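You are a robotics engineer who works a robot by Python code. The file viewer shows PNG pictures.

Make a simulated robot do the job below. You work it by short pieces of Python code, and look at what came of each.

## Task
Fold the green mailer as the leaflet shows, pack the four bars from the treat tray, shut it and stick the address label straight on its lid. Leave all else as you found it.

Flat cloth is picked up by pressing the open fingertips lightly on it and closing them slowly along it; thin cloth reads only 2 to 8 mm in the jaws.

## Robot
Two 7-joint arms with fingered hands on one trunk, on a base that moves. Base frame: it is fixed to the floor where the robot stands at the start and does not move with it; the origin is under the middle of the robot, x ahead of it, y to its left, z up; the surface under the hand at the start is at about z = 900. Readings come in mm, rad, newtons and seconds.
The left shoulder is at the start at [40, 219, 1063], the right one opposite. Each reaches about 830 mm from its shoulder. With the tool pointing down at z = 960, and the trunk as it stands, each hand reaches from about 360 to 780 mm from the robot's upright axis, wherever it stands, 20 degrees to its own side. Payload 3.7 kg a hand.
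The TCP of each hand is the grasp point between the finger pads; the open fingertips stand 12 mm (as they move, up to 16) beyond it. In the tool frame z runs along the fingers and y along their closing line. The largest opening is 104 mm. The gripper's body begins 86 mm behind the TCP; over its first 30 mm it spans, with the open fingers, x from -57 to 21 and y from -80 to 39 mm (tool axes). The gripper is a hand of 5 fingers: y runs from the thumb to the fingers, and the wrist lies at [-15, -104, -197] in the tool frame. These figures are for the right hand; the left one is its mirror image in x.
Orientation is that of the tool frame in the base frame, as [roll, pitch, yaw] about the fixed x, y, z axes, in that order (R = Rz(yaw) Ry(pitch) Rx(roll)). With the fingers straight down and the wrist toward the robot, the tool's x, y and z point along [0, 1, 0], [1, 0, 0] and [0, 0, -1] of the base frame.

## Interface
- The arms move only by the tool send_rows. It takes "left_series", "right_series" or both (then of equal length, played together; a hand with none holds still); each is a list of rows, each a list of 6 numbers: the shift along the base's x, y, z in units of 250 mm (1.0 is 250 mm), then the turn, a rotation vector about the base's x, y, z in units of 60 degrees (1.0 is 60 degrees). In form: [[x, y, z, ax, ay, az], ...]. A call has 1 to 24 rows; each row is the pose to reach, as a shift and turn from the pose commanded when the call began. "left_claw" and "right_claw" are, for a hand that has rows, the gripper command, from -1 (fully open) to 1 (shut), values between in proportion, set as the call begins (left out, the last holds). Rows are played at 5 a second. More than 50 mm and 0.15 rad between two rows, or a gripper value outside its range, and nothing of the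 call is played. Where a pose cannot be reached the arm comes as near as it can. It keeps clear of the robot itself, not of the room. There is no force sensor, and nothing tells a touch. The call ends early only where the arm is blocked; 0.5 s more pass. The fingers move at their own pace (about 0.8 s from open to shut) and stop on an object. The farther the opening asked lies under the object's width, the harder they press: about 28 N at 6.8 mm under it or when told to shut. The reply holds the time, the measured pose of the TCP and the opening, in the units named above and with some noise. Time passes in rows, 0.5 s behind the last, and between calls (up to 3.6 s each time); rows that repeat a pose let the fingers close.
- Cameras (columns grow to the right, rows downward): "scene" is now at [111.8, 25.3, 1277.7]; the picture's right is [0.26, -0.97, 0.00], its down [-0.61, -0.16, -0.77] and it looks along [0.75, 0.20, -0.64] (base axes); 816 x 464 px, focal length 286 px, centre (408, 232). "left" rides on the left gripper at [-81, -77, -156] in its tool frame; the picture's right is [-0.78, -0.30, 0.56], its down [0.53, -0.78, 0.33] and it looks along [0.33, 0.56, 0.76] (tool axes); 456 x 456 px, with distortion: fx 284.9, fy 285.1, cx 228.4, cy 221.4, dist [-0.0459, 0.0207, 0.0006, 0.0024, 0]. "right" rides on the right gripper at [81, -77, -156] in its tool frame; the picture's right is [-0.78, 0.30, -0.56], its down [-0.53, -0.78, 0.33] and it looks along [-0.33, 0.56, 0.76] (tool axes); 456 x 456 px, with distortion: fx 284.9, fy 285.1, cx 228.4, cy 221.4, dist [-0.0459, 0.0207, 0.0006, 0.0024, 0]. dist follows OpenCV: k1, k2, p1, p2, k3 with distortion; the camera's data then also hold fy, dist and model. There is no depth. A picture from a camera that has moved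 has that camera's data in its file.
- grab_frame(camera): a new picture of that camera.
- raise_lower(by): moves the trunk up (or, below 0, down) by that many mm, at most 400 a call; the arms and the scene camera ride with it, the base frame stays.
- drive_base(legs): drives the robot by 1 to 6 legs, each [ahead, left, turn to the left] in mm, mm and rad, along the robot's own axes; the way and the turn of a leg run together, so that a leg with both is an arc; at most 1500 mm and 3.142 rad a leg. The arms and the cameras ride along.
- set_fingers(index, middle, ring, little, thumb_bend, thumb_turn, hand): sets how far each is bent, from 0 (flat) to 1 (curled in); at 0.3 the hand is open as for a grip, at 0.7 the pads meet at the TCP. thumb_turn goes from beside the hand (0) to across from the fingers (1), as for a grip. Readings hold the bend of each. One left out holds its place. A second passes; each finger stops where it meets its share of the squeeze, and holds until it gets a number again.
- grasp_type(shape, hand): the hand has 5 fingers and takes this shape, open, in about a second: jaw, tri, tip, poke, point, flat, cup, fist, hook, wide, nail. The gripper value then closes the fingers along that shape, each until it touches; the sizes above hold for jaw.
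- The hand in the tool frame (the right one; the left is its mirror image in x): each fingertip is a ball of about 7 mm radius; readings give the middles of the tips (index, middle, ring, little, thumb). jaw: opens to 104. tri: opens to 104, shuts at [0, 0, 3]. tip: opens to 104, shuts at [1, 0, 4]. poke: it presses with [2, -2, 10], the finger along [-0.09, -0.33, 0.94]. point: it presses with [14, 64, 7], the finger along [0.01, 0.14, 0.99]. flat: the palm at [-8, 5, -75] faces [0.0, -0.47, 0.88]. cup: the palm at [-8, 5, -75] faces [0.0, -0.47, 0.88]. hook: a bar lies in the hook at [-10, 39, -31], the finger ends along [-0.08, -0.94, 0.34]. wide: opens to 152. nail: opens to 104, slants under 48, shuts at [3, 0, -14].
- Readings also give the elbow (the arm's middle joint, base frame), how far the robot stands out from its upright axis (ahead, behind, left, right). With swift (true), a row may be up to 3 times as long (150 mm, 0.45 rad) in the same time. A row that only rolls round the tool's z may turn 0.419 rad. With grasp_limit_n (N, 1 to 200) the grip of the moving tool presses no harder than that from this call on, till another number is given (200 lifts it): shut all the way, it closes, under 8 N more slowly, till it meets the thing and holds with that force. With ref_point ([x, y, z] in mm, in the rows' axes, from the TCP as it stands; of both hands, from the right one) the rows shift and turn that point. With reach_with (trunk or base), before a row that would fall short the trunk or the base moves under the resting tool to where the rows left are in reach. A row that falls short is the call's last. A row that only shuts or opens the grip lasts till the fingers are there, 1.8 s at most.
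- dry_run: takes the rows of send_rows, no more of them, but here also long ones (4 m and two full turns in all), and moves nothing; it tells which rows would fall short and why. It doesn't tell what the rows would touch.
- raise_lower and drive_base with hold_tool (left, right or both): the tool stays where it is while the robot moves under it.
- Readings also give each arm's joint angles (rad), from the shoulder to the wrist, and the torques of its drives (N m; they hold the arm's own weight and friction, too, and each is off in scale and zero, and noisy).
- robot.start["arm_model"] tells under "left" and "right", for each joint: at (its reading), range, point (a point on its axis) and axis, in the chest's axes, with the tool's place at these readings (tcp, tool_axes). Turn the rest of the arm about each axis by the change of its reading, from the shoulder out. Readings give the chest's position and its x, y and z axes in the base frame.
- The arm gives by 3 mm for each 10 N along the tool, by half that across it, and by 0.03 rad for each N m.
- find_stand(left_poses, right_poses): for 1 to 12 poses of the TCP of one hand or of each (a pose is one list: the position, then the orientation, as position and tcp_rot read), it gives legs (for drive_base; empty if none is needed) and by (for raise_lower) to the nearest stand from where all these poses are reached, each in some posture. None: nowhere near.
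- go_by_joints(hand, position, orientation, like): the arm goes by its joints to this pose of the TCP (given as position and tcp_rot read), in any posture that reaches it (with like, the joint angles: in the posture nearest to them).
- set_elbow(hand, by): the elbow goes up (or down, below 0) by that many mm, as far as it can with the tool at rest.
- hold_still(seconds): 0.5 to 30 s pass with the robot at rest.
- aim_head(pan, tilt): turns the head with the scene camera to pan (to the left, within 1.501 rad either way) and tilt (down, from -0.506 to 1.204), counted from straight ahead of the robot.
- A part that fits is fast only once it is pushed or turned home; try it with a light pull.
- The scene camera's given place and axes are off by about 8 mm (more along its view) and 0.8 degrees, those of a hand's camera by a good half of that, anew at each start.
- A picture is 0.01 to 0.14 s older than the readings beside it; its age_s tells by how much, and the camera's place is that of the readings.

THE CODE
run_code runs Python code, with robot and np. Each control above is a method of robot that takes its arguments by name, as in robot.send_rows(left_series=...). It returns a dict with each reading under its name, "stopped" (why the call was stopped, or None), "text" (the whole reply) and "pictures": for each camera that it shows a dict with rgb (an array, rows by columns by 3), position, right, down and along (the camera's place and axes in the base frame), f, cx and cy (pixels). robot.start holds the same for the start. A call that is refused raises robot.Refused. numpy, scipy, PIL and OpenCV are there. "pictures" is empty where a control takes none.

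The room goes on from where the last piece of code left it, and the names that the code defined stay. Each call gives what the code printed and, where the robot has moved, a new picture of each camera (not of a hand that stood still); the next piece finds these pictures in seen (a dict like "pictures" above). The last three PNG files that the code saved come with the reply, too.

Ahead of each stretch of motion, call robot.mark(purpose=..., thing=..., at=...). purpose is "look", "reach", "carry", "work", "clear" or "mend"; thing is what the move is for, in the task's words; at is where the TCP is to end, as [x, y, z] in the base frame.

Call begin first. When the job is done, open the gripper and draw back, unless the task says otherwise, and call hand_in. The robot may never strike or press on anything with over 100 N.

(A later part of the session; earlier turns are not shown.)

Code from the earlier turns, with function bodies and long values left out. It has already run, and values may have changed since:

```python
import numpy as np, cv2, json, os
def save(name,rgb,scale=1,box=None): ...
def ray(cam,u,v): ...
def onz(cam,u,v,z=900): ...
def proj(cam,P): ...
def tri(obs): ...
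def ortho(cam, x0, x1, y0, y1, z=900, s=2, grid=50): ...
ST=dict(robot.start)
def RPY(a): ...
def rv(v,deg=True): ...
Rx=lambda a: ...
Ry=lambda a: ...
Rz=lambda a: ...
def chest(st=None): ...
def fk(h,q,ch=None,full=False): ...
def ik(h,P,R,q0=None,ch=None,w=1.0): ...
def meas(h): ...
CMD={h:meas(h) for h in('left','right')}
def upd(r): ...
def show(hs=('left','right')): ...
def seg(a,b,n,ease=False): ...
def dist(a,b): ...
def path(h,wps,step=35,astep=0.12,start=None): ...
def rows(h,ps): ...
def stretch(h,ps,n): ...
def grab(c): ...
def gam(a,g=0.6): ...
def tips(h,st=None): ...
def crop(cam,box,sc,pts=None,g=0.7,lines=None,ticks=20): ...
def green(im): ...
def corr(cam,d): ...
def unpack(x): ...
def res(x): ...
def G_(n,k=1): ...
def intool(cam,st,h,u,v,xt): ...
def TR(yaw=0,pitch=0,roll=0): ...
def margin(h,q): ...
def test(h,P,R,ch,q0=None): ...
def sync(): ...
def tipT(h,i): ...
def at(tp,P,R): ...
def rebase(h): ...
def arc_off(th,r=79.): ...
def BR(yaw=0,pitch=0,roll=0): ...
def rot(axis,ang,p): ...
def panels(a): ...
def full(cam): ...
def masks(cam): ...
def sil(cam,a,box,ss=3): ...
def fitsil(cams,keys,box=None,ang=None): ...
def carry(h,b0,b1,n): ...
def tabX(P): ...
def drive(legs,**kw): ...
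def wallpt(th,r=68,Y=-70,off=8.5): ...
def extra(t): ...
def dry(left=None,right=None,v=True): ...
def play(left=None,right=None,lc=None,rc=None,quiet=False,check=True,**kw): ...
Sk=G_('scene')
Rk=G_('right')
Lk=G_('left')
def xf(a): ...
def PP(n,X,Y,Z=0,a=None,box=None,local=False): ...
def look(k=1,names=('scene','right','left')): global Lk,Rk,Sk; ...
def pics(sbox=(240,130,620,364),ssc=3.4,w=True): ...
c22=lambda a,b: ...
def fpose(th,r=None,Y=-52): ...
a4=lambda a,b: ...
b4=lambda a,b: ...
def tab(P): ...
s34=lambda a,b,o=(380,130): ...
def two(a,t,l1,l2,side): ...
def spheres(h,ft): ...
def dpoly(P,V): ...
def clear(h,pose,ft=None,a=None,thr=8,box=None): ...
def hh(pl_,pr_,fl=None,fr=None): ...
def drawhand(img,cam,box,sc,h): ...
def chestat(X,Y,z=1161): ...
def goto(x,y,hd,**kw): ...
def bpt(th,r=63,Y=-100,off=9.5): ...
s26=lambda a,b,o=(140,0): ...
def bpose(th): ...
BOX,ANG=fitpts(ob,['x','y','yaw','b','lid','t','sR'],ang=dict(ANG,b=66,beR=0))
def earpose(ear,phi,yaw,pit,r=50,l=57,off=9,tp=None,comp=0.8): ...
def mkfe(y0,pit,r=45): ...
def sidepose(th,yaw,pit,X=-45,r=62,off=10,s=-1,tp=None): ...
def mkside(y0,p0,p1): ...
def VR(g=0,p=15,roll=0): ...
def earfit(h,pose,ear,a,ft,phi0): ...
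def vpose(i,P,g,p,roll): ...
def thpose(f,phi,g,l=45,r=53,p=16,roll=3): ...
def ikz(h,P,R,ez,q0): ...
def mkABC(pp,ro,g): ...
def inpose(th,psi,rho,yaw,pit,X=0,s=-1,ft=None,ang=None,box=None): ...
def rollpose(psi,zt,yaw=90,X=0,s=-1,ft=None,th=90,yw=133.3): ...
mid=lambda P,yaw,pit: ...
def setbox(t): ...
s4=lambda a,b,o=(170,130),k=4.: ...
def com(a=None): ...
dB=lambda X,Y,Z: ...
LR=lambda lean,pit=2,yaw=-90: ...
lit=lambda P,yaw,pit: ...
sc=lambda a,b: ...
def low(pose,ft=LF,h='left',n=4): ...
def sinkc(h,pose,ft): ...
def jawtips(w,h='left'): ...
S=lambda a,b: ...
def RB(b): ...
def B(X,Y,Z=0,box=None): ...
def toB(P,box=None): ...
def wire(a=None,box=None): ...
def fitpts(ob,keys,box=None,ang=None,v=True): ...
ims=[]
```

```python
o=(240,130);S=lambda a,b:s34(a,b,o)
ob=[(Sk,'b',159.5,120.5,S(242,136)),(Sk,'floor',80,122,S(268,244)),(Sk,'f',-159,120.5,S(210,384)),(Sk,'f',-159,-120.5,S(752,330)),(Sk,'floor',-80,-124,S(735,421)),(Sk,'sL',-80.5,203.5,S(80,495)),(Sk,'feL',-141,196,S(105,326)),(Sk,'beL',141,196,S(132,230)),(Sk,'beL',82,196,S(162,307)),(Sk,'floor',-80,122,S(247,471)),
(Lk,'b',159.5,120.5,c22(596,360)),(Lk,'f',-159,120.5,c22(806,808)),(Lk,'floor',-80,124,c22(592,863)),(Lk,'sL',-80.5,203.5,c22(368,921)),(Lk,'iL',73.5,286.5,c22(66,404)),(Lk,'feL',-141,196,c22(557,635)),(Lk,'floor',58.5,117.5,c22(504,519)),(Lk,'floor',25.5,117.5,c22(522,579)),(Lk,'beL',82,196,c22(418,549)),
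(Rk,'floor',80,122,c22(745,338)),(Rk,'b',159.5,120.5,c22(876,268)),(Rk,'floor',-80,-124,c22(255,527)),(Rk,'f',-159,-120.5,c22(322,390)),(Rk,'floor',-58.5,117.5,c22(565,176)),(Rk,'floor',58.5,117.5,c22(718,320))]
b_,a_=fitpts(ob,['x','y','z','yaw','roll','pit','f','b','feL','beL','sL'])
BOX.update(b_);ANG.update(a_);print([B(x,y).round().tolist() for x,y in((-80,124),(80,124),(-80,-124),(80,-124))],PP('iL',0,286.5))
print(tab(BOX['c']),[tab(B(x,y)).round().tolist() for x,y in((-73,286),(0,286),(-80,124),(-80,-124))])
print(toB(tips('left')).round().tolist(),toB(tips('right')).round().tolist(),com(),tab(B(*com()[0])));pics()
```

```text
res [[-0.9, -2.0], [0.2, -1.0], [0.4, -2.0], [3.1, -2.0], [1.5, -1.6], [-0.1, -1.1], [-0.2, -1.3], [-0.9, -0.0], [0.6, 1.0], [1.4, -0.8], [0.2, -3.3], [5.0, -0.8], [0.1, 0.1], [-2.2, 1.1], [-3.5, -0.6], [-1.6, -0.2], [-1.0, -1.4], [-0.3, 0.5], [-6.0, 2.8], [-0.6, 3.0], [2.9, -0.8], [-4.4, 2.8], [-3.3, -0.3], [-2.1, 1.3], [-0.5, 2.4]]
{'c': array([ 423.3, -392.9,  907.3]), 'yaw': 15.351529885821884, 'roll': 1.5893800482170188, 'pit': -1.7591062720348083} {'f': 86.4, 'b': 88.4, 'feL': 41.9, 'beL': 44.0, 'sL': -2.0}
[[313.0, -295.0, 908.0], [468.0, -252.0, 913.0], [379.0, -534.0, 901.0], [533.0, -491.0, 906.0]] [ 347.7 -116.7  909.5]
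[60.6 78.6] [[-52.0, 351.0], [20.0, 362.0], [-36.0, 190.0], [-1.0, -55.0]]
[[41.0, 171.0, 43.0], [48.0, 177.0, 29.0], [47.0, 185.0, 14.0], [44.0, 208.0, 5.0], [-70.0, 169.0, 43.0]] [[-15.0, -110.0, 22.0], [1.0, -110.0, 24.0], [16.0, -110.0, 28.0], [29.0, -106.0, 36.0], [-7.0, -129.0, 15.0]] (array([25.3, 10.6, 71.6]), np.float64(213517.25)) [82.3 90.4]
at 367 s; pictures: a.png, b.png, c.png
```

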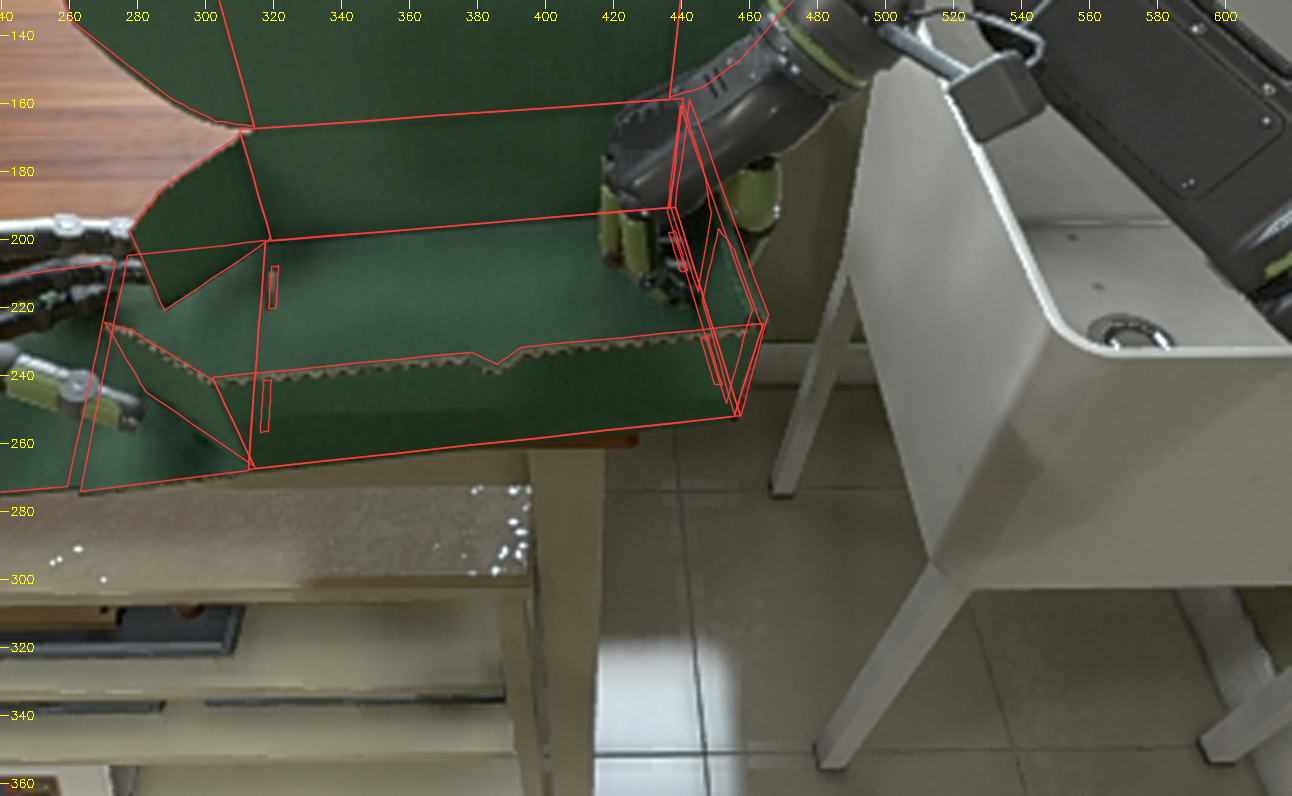

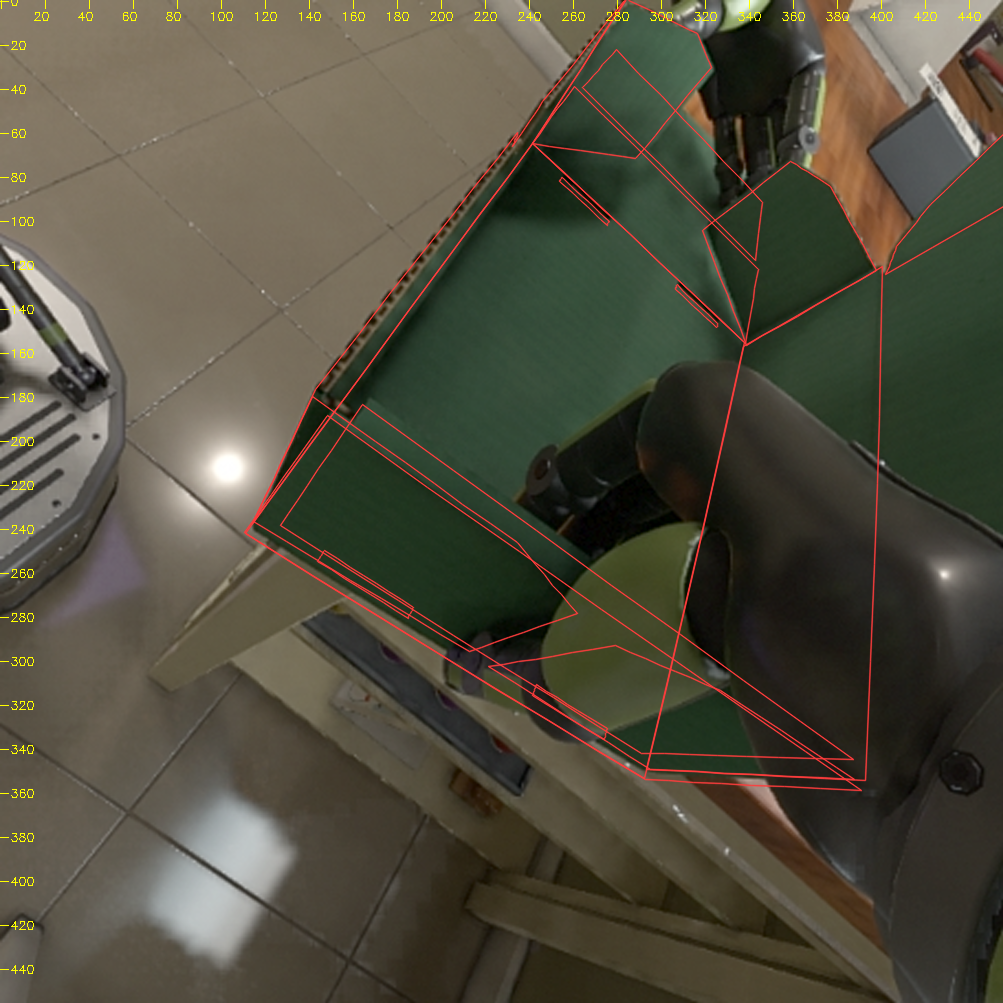

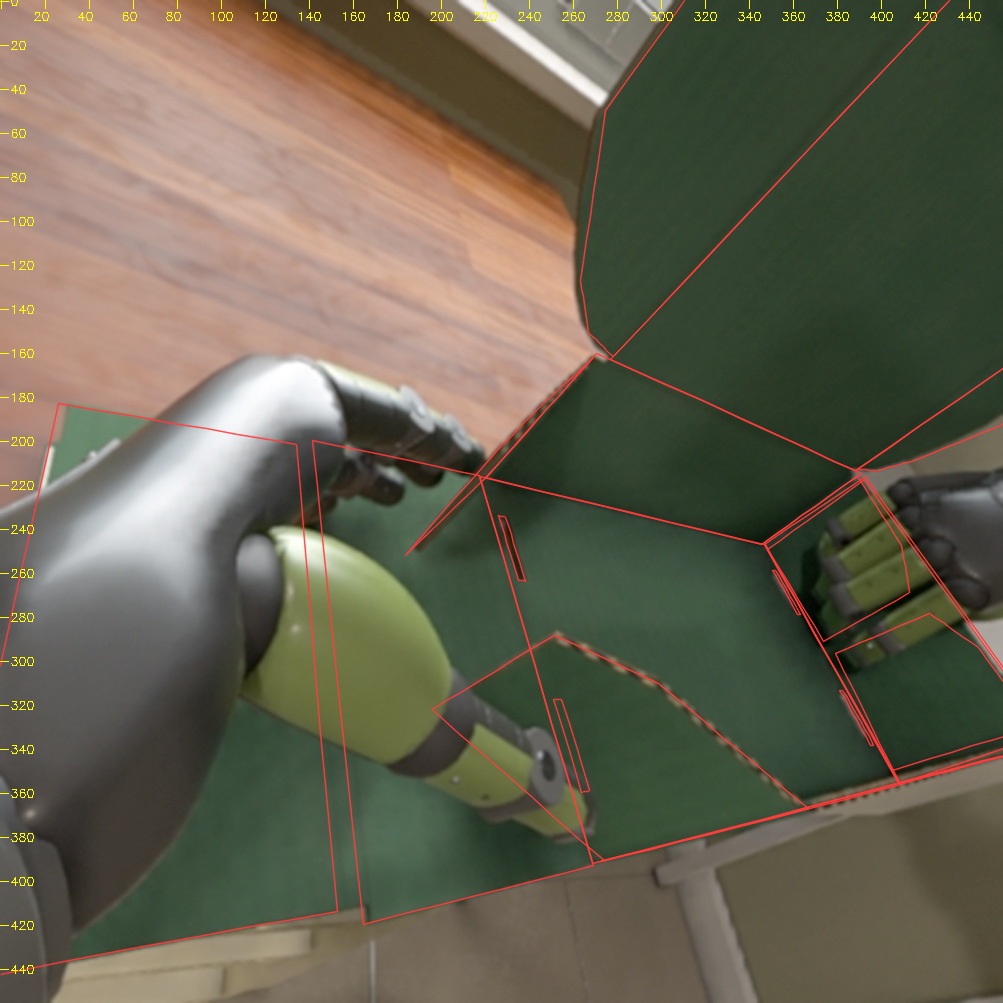

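```python
BOX.update(roll=0,pit=0);BOX['c'][2]=902
robot.mark(purpose='mend',thing='hold the green mailer by its floor',at=B(0,-45,10).tolist())
upd(robot.set_fingers(index=0.45,middle=0.45,ring=0.45,little=0.45,thumb_bend=0.55,thumb_turn=1.0,hand='right'))
F45=np.array(ST['right_fingertips']);print(F45.round(1),toB(tips('right')).round().tolist())
p0,R0=CMD['right']
m=lambda P,yaw,pit:at(F45[1],B(*P),BR(yaw,pit))
pr=path('right',[(p0+np.array([0,0,60]),None,30),m((4,-62,100),88,2)+(28,),m((6,-22,100),84,3)+(25,),m((8,-6,70),82,4)+(22,),m((8,-6,22),82,4)+(20,)])
for ps in pr: print(toB(ps[0]+F45@ps[1].T).round()[[1,4]].tolist(),clear('right',ps,F45,thr=7))
play(right=pr)
look(2);pics()
```

```text
[[  5.8  40.3   3.6]
 [-11.   39.9   3.3]
 [-27.6  40.1   0.3]
 [-42.9  42.3 -12.5]
 [ -0.2 -28.2   2.6]] [[-18.0, -66.0, 18.0], [-2.0, -65.0, 19.0], [15.0, -64.0, 22.0], [30.0, -61.0, 34.0], [-9.0, -134.0, 19.0]]
[[-2.0, -64.0, 48.0], [-10.0, -132.0, 48.0]] thumb/sR:-1 thumb/feR:3 thumb/iR:6
[[-2.0, -64.0, 78.0], [-10.0, -132.0, 78.0]] thumb/sR:-1 thumb/iR:6
[[4.0, -62.0, 100.0], [-9.0, -130.0, 98.0]] 
[[5.0, -42.0, 100.0], [-11.0, -109.0, 98.0]] 
[[6.0, -22.0, 100.0], [-12.0, -89.0, 97.0]] 
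[[7.0, -14.0, 85.0], [-12.0, -80.0, 82.0]] 
[[8.0, -6.0, 70.0], [-12.0, -72.0, 66.0]] 
[[8.0, -6.0, 54.0], [-12.0, -72.0, 50.0]] 
[[8.0, -6.0, 38.0], [-12.0, -72.0, 34.0]] 
[[8.0, -6.0, 22.0], [-12.0, -72.0, 18.0]] 
right p [ 426.4 -438.2  922.1] err [-0.4 -0.5 -2.4] rerr [-0.1  0.  -0. ] w 52.0 q [1.21, 0.38, -0.99, 1.54, 1.58, -1.37, -0.57] elb [309.0, -785.8, 1006.0]
t 371.5 stopped None chest [-44.9, -499.0, 1101.8]
at 371 s; pictures: scene, right, a.png, b.png, c.png
```

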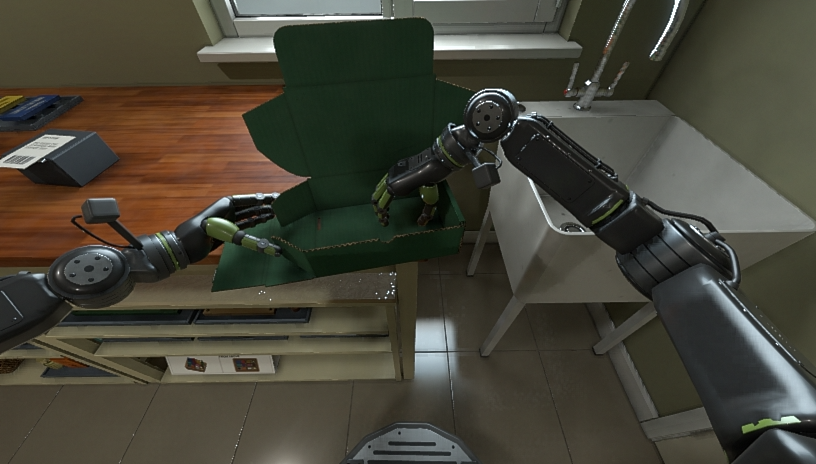

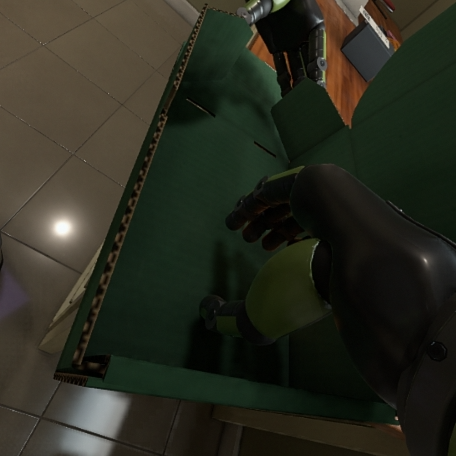

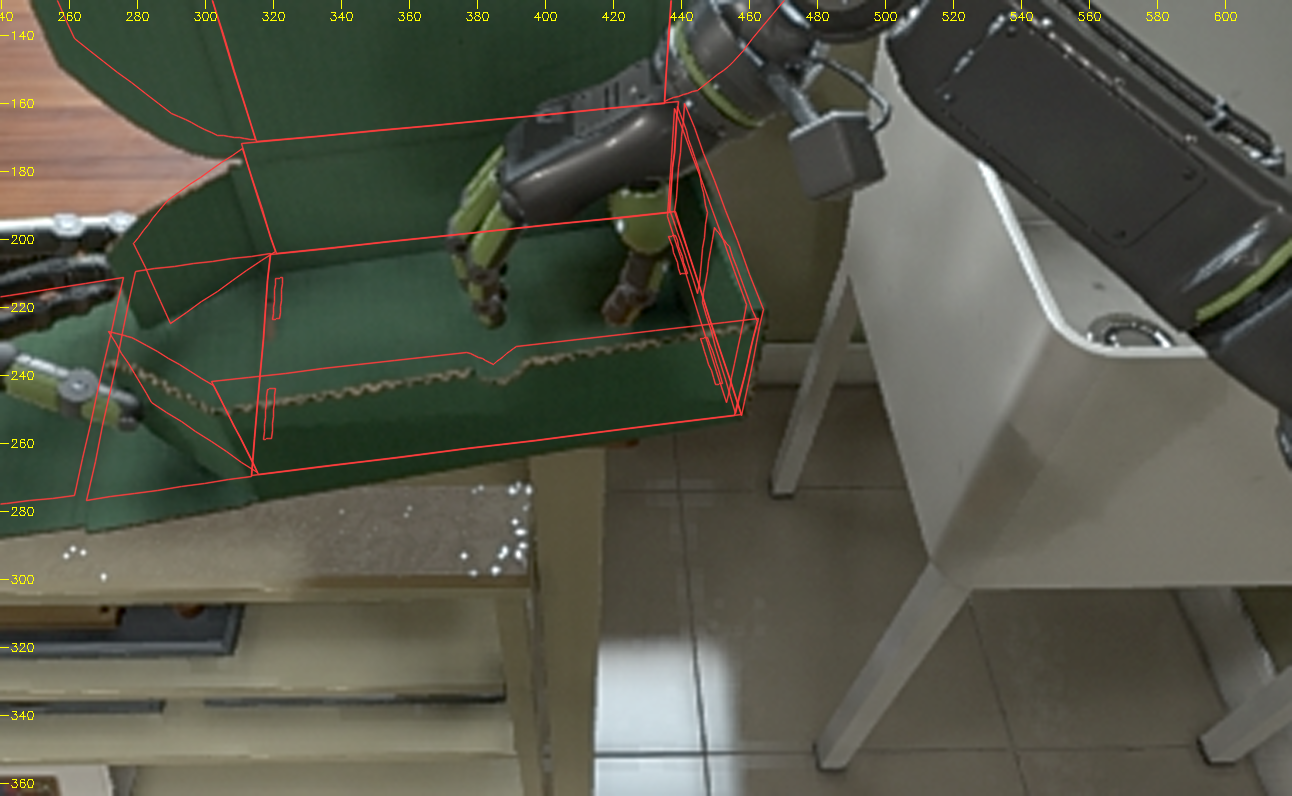

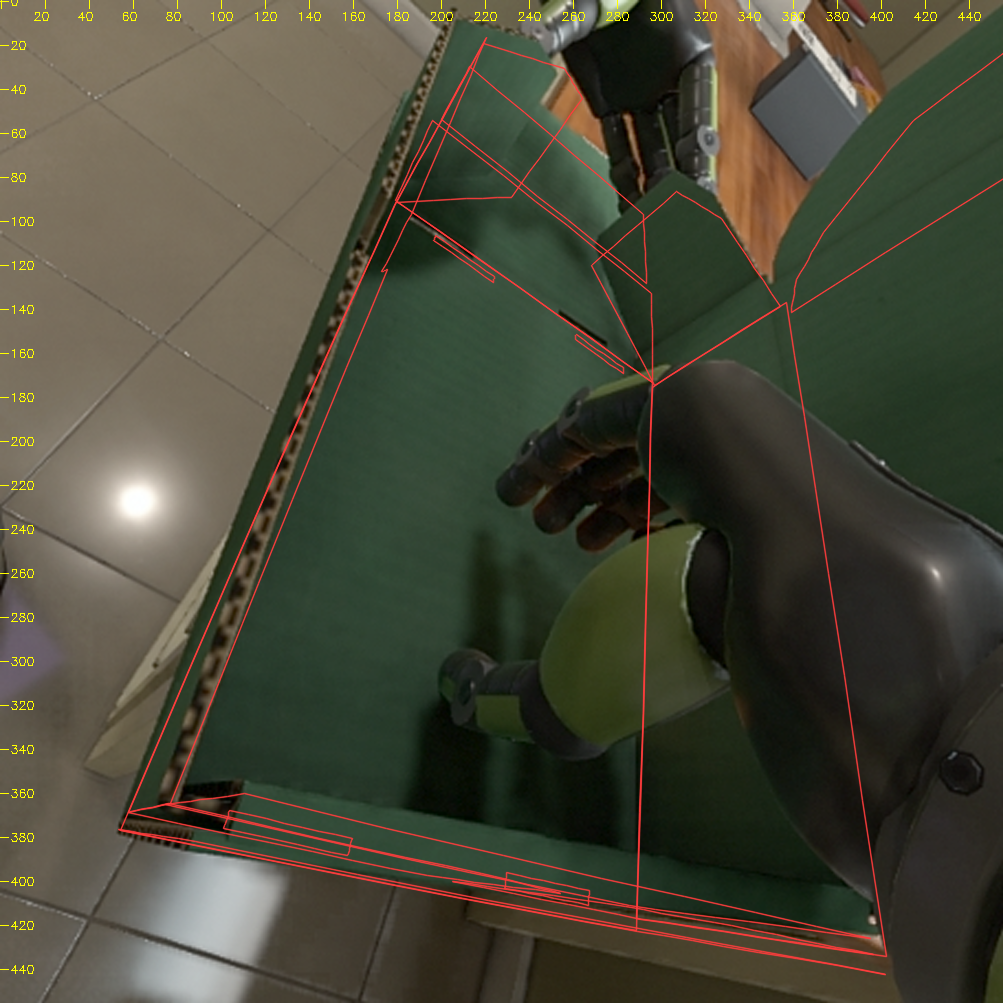

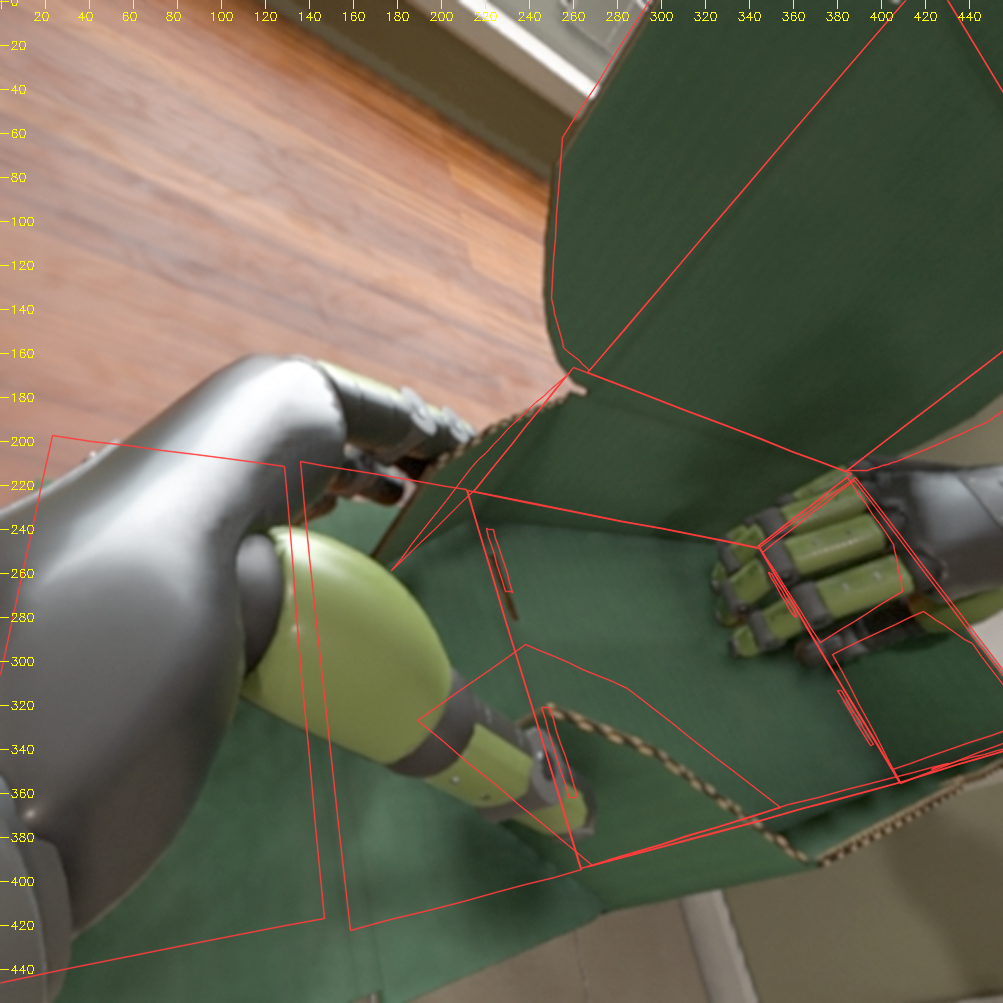

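```python
play(right=path('right',[m((8,-6,9),82,1.5)+(8,),m((8,-6,1.5),82,1.5)+(4,)]))
print(toB(tips('right')).round().tolist(),ST['right_joint torques'])
o=(240,130);S=lambda a,b:s34(a,b,o)
ob=[(Sk,'b',159.5,120.5,S(236,163)),(Sk,'floor',80,122,S(264,274)),(Sk,'f',-159,120.5,S(217,411)),(Sk,'f',-159,-120.5,S(750,326)),(Sk,'floor',-80,-124,S(738,421)),(Sk,'sL',-80.5,203.5,S(88,533)),(Sk,'feL',-141,196,S(110,365)),(Sk,'beL',82,196,S(140,329)),(Sk,'floor',-80,122,S(254,504)),
(Lk,'b',159.5,120.5,c22(578,395)),(Lk,'f',-159,120.5,c22(815,863)),(Lk,'floor',-80,124,c22(598,913)),(Lk,'sL',-80.5,203.5,c22(383,1000)),(Lk,'feL',-141,196,c22(550,707)),(Lk,'floor',25.5,117.5,c22(517,620)),(Lk,'beL',82,196,c22(374,558)),
(Rk,'b',159.5,120.5,c22(768,284)),(Rk,'f',-159,-120.5,c22(165,800)),(Rk,'floor',25.5,117.5,c22(560,313)),(Rk,'floor',58.5,117.5,c22(607,345))]
b_,a_=fitpts(ob,['x','y','yaw','f','b','feL','beL'],ang=dict(ANG,sL=0))
BOX.update(b_);ANG.update(a_)
print(tab(BOX['c']),[tab(B(x,y)).round().tolist() for x,y in((-73,286),(0,286),(-80,124),(-80,-124))])
print(toB(tips('left')).round().tolist(),toB(tips('right')).round().tolist());look();pics()
```

```text
right p [ 428.3 -438.2  915.2] err [ 1.5 -0.5  9.4] rerr [-0.4 -0.2 -0.1] w 51.4 q [1.22, 0.36, -1.02, 1.51, 1.56, -1.39, -0.57] elb [314.6, -777.9, 1009.0]
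t 372.8 stopped None chest [-47.4, -499.6, 1102.9]
[[-7.0, -4.0, 10.0], [9.0, -7.0, 11.0], [26.0, -9.0, 14.0], [41.0, -9.0, 27.0], [-10.0, -72.0, 9.0]] [10.77, -0.72, 0.56, 0.51, -0.23, -0.27, -0.03]
res [[-2.6, -1.1], [-0.7, -1.2], [-1.3, -2.0], [3.5, -1.8], [1.9, -1.4], [-2.0, -1.8], [-3.1, -1.9], [0.0, -0.8], [0.8, -2.1], [-2.2, -4.3], [1.8, -2.0], [-0.0, 0.0], [-5.7, 3.9], [-4.6, -0.4], [-2.7, -0.8], [-11.3, 3.5], [-0.9, -3.1], [-5.9, 6.1], [-1.9, 2.3], [-1.0, 2.6]]
{'c': array([ 415.4, -392.8,  902. ]), 'yaw': 18.027609911446575, 'roll': 0, 'pit': 0} {'f': 86.6, 'b': 88.4, 'feL': 40.9, 'beL': 28.0}
[52.8 79.7] [[-73.0, 347.0], [-1.0, 361.0], [-49.0, 186.0], [-3.0, -57.0]]
[[58.0, 165.0, 55.0], [62.0, 171.0, 40.0], [62.0, 180.0, 25.0], [60.0, 203.0, 17.0], [-57.0, 169.0, 51.0]] [[0.0, -6.0, 10.0], [17.0, -10.0, 11.0], [33.0, -13.0, 14.0], [48.0, -14.0, 27.0], [-6.0, -74.0, 9.0]]
at 373 s; pictures: scene, right, a.png, b.png, c.png
```

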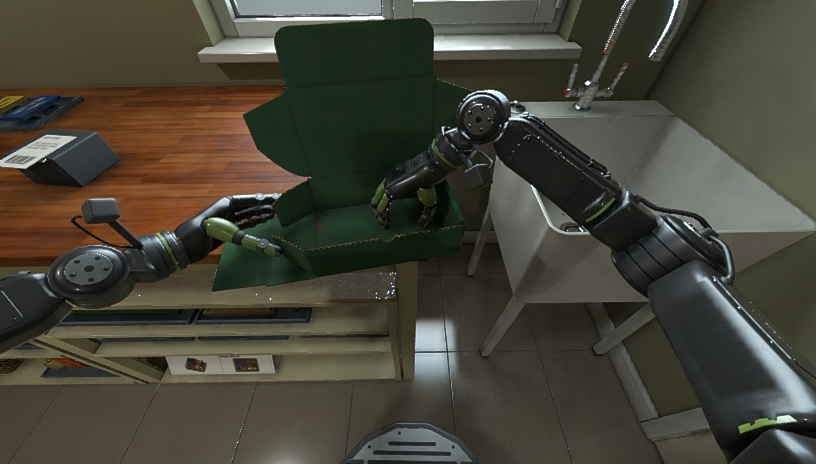

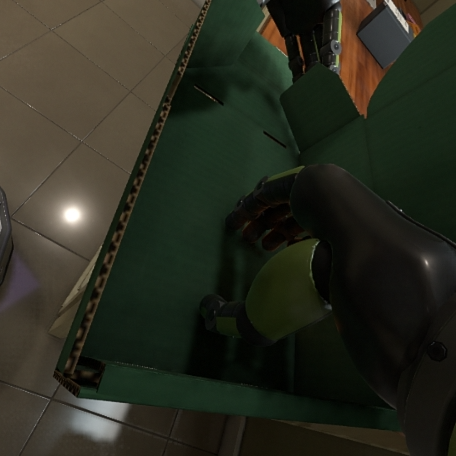

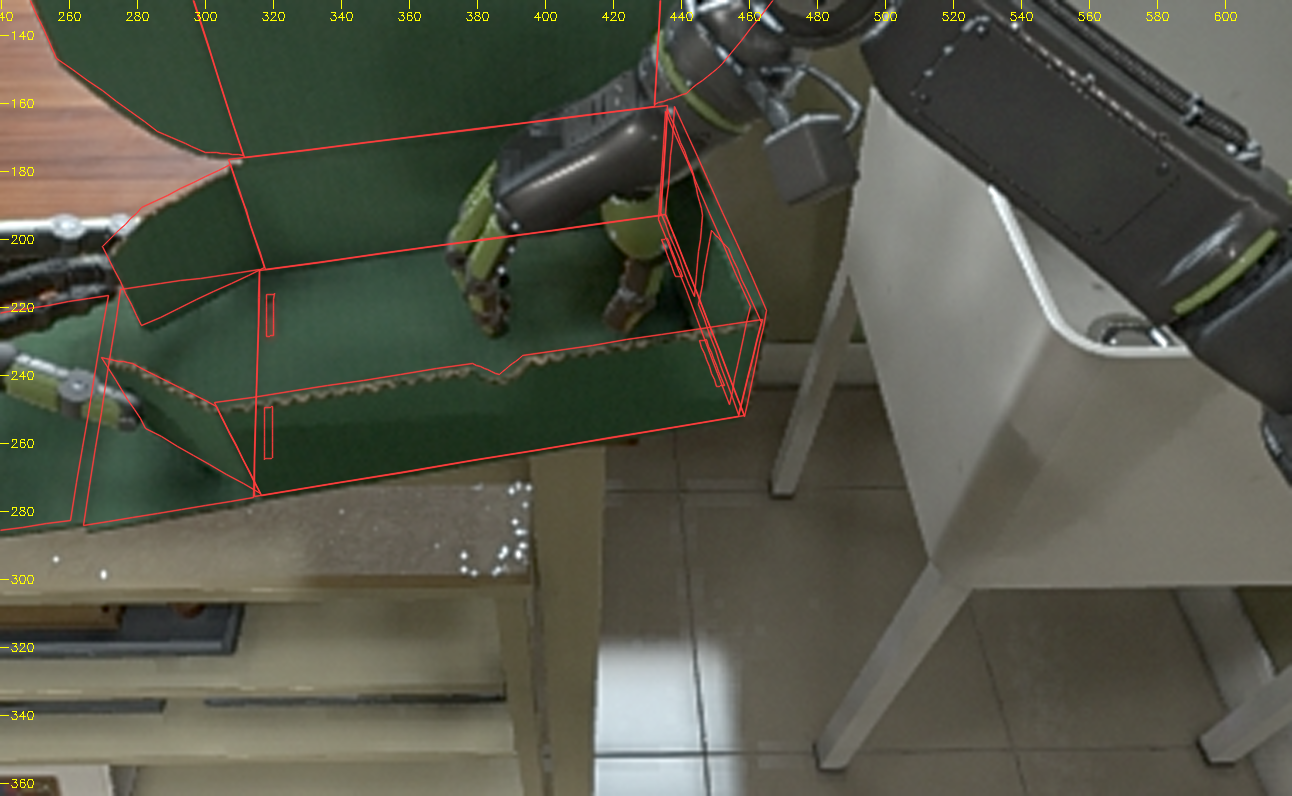

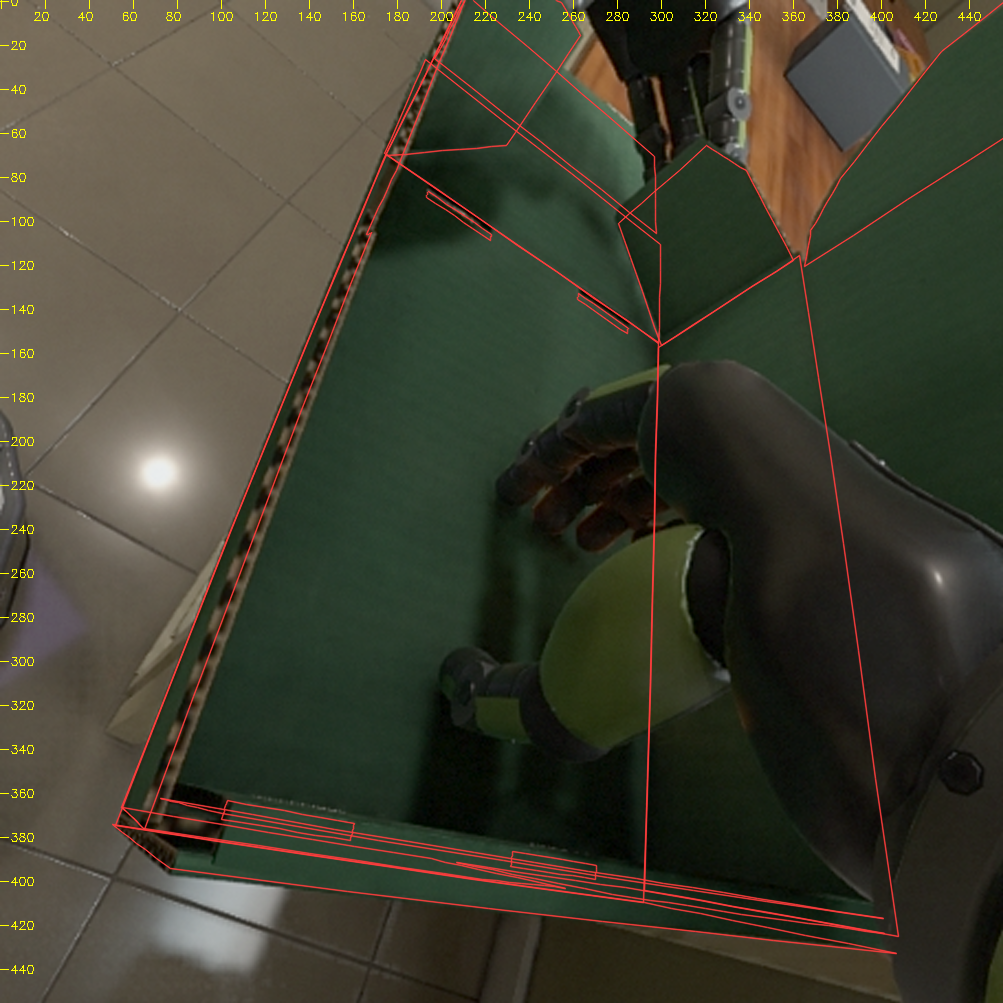

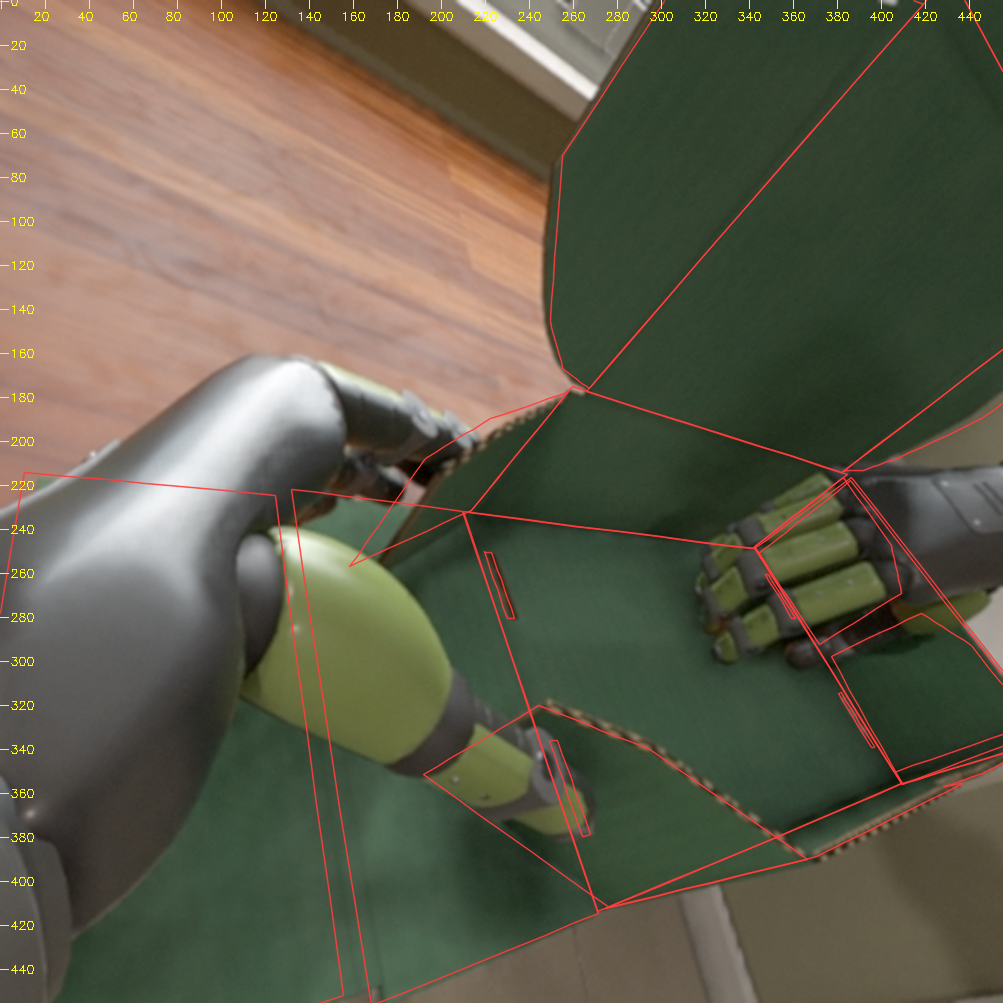

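```python
pl=path('left',[(B(0,140,50),VR(0,20,0),12),(B(0,84,50),None,12)])
print(hh(pl[-1],meas('right'),jawtips(72)))
robot.mark(purpose='work',thing='fold the left ears in',at=pl[-1][0].tolist())
play(left=pl,lc=-0.385);show(['right']);print(toB(tips('left')).round().tolist(),ST['left_joint torques'])
ANG.update(feL=145,beL=145);look();pics()
```

```text
('index', 'middleP', 55)
left p [ 391.6 -312.6  950.8] err [ 2.2  0.3 -1.2] rerr [-0.2 -0.2 -0.1] w 69.9 q [0.2, 1.02, -0.32, 2.24, 0.97, -0.54, 1.47] elb [-5.0, -5.1, 935.1]
t 376.7 stopped None chest [-46.0, -497.9, 1100.9]
right p [ 426.1 -436.2  913. ] err [-0.7  1.5  7.2] rerr [ 0.4 -0.1  0. ] w 53.4 q [1.22, 0.37, -1.03, 1.52, 1.57, -1.37, -0.57] elb [312.4, -783.8, 1007.4]
t 376.7 stopped None chest [-46.0, -497.9, 1100.9]
[[44.0, 78.0, 53.0], [42.0, 84.0, 38.0], [46.0, 93.0, 23.0], [48.0, 111.0, 14.0], [-39.0, 81.0, 48.0]] [8.24, 6.55, 6.04, 3.87, -0.18, 1.25, -0.14]
at 377 s; pictures: scene, left, a.png, b.png, c.png
```

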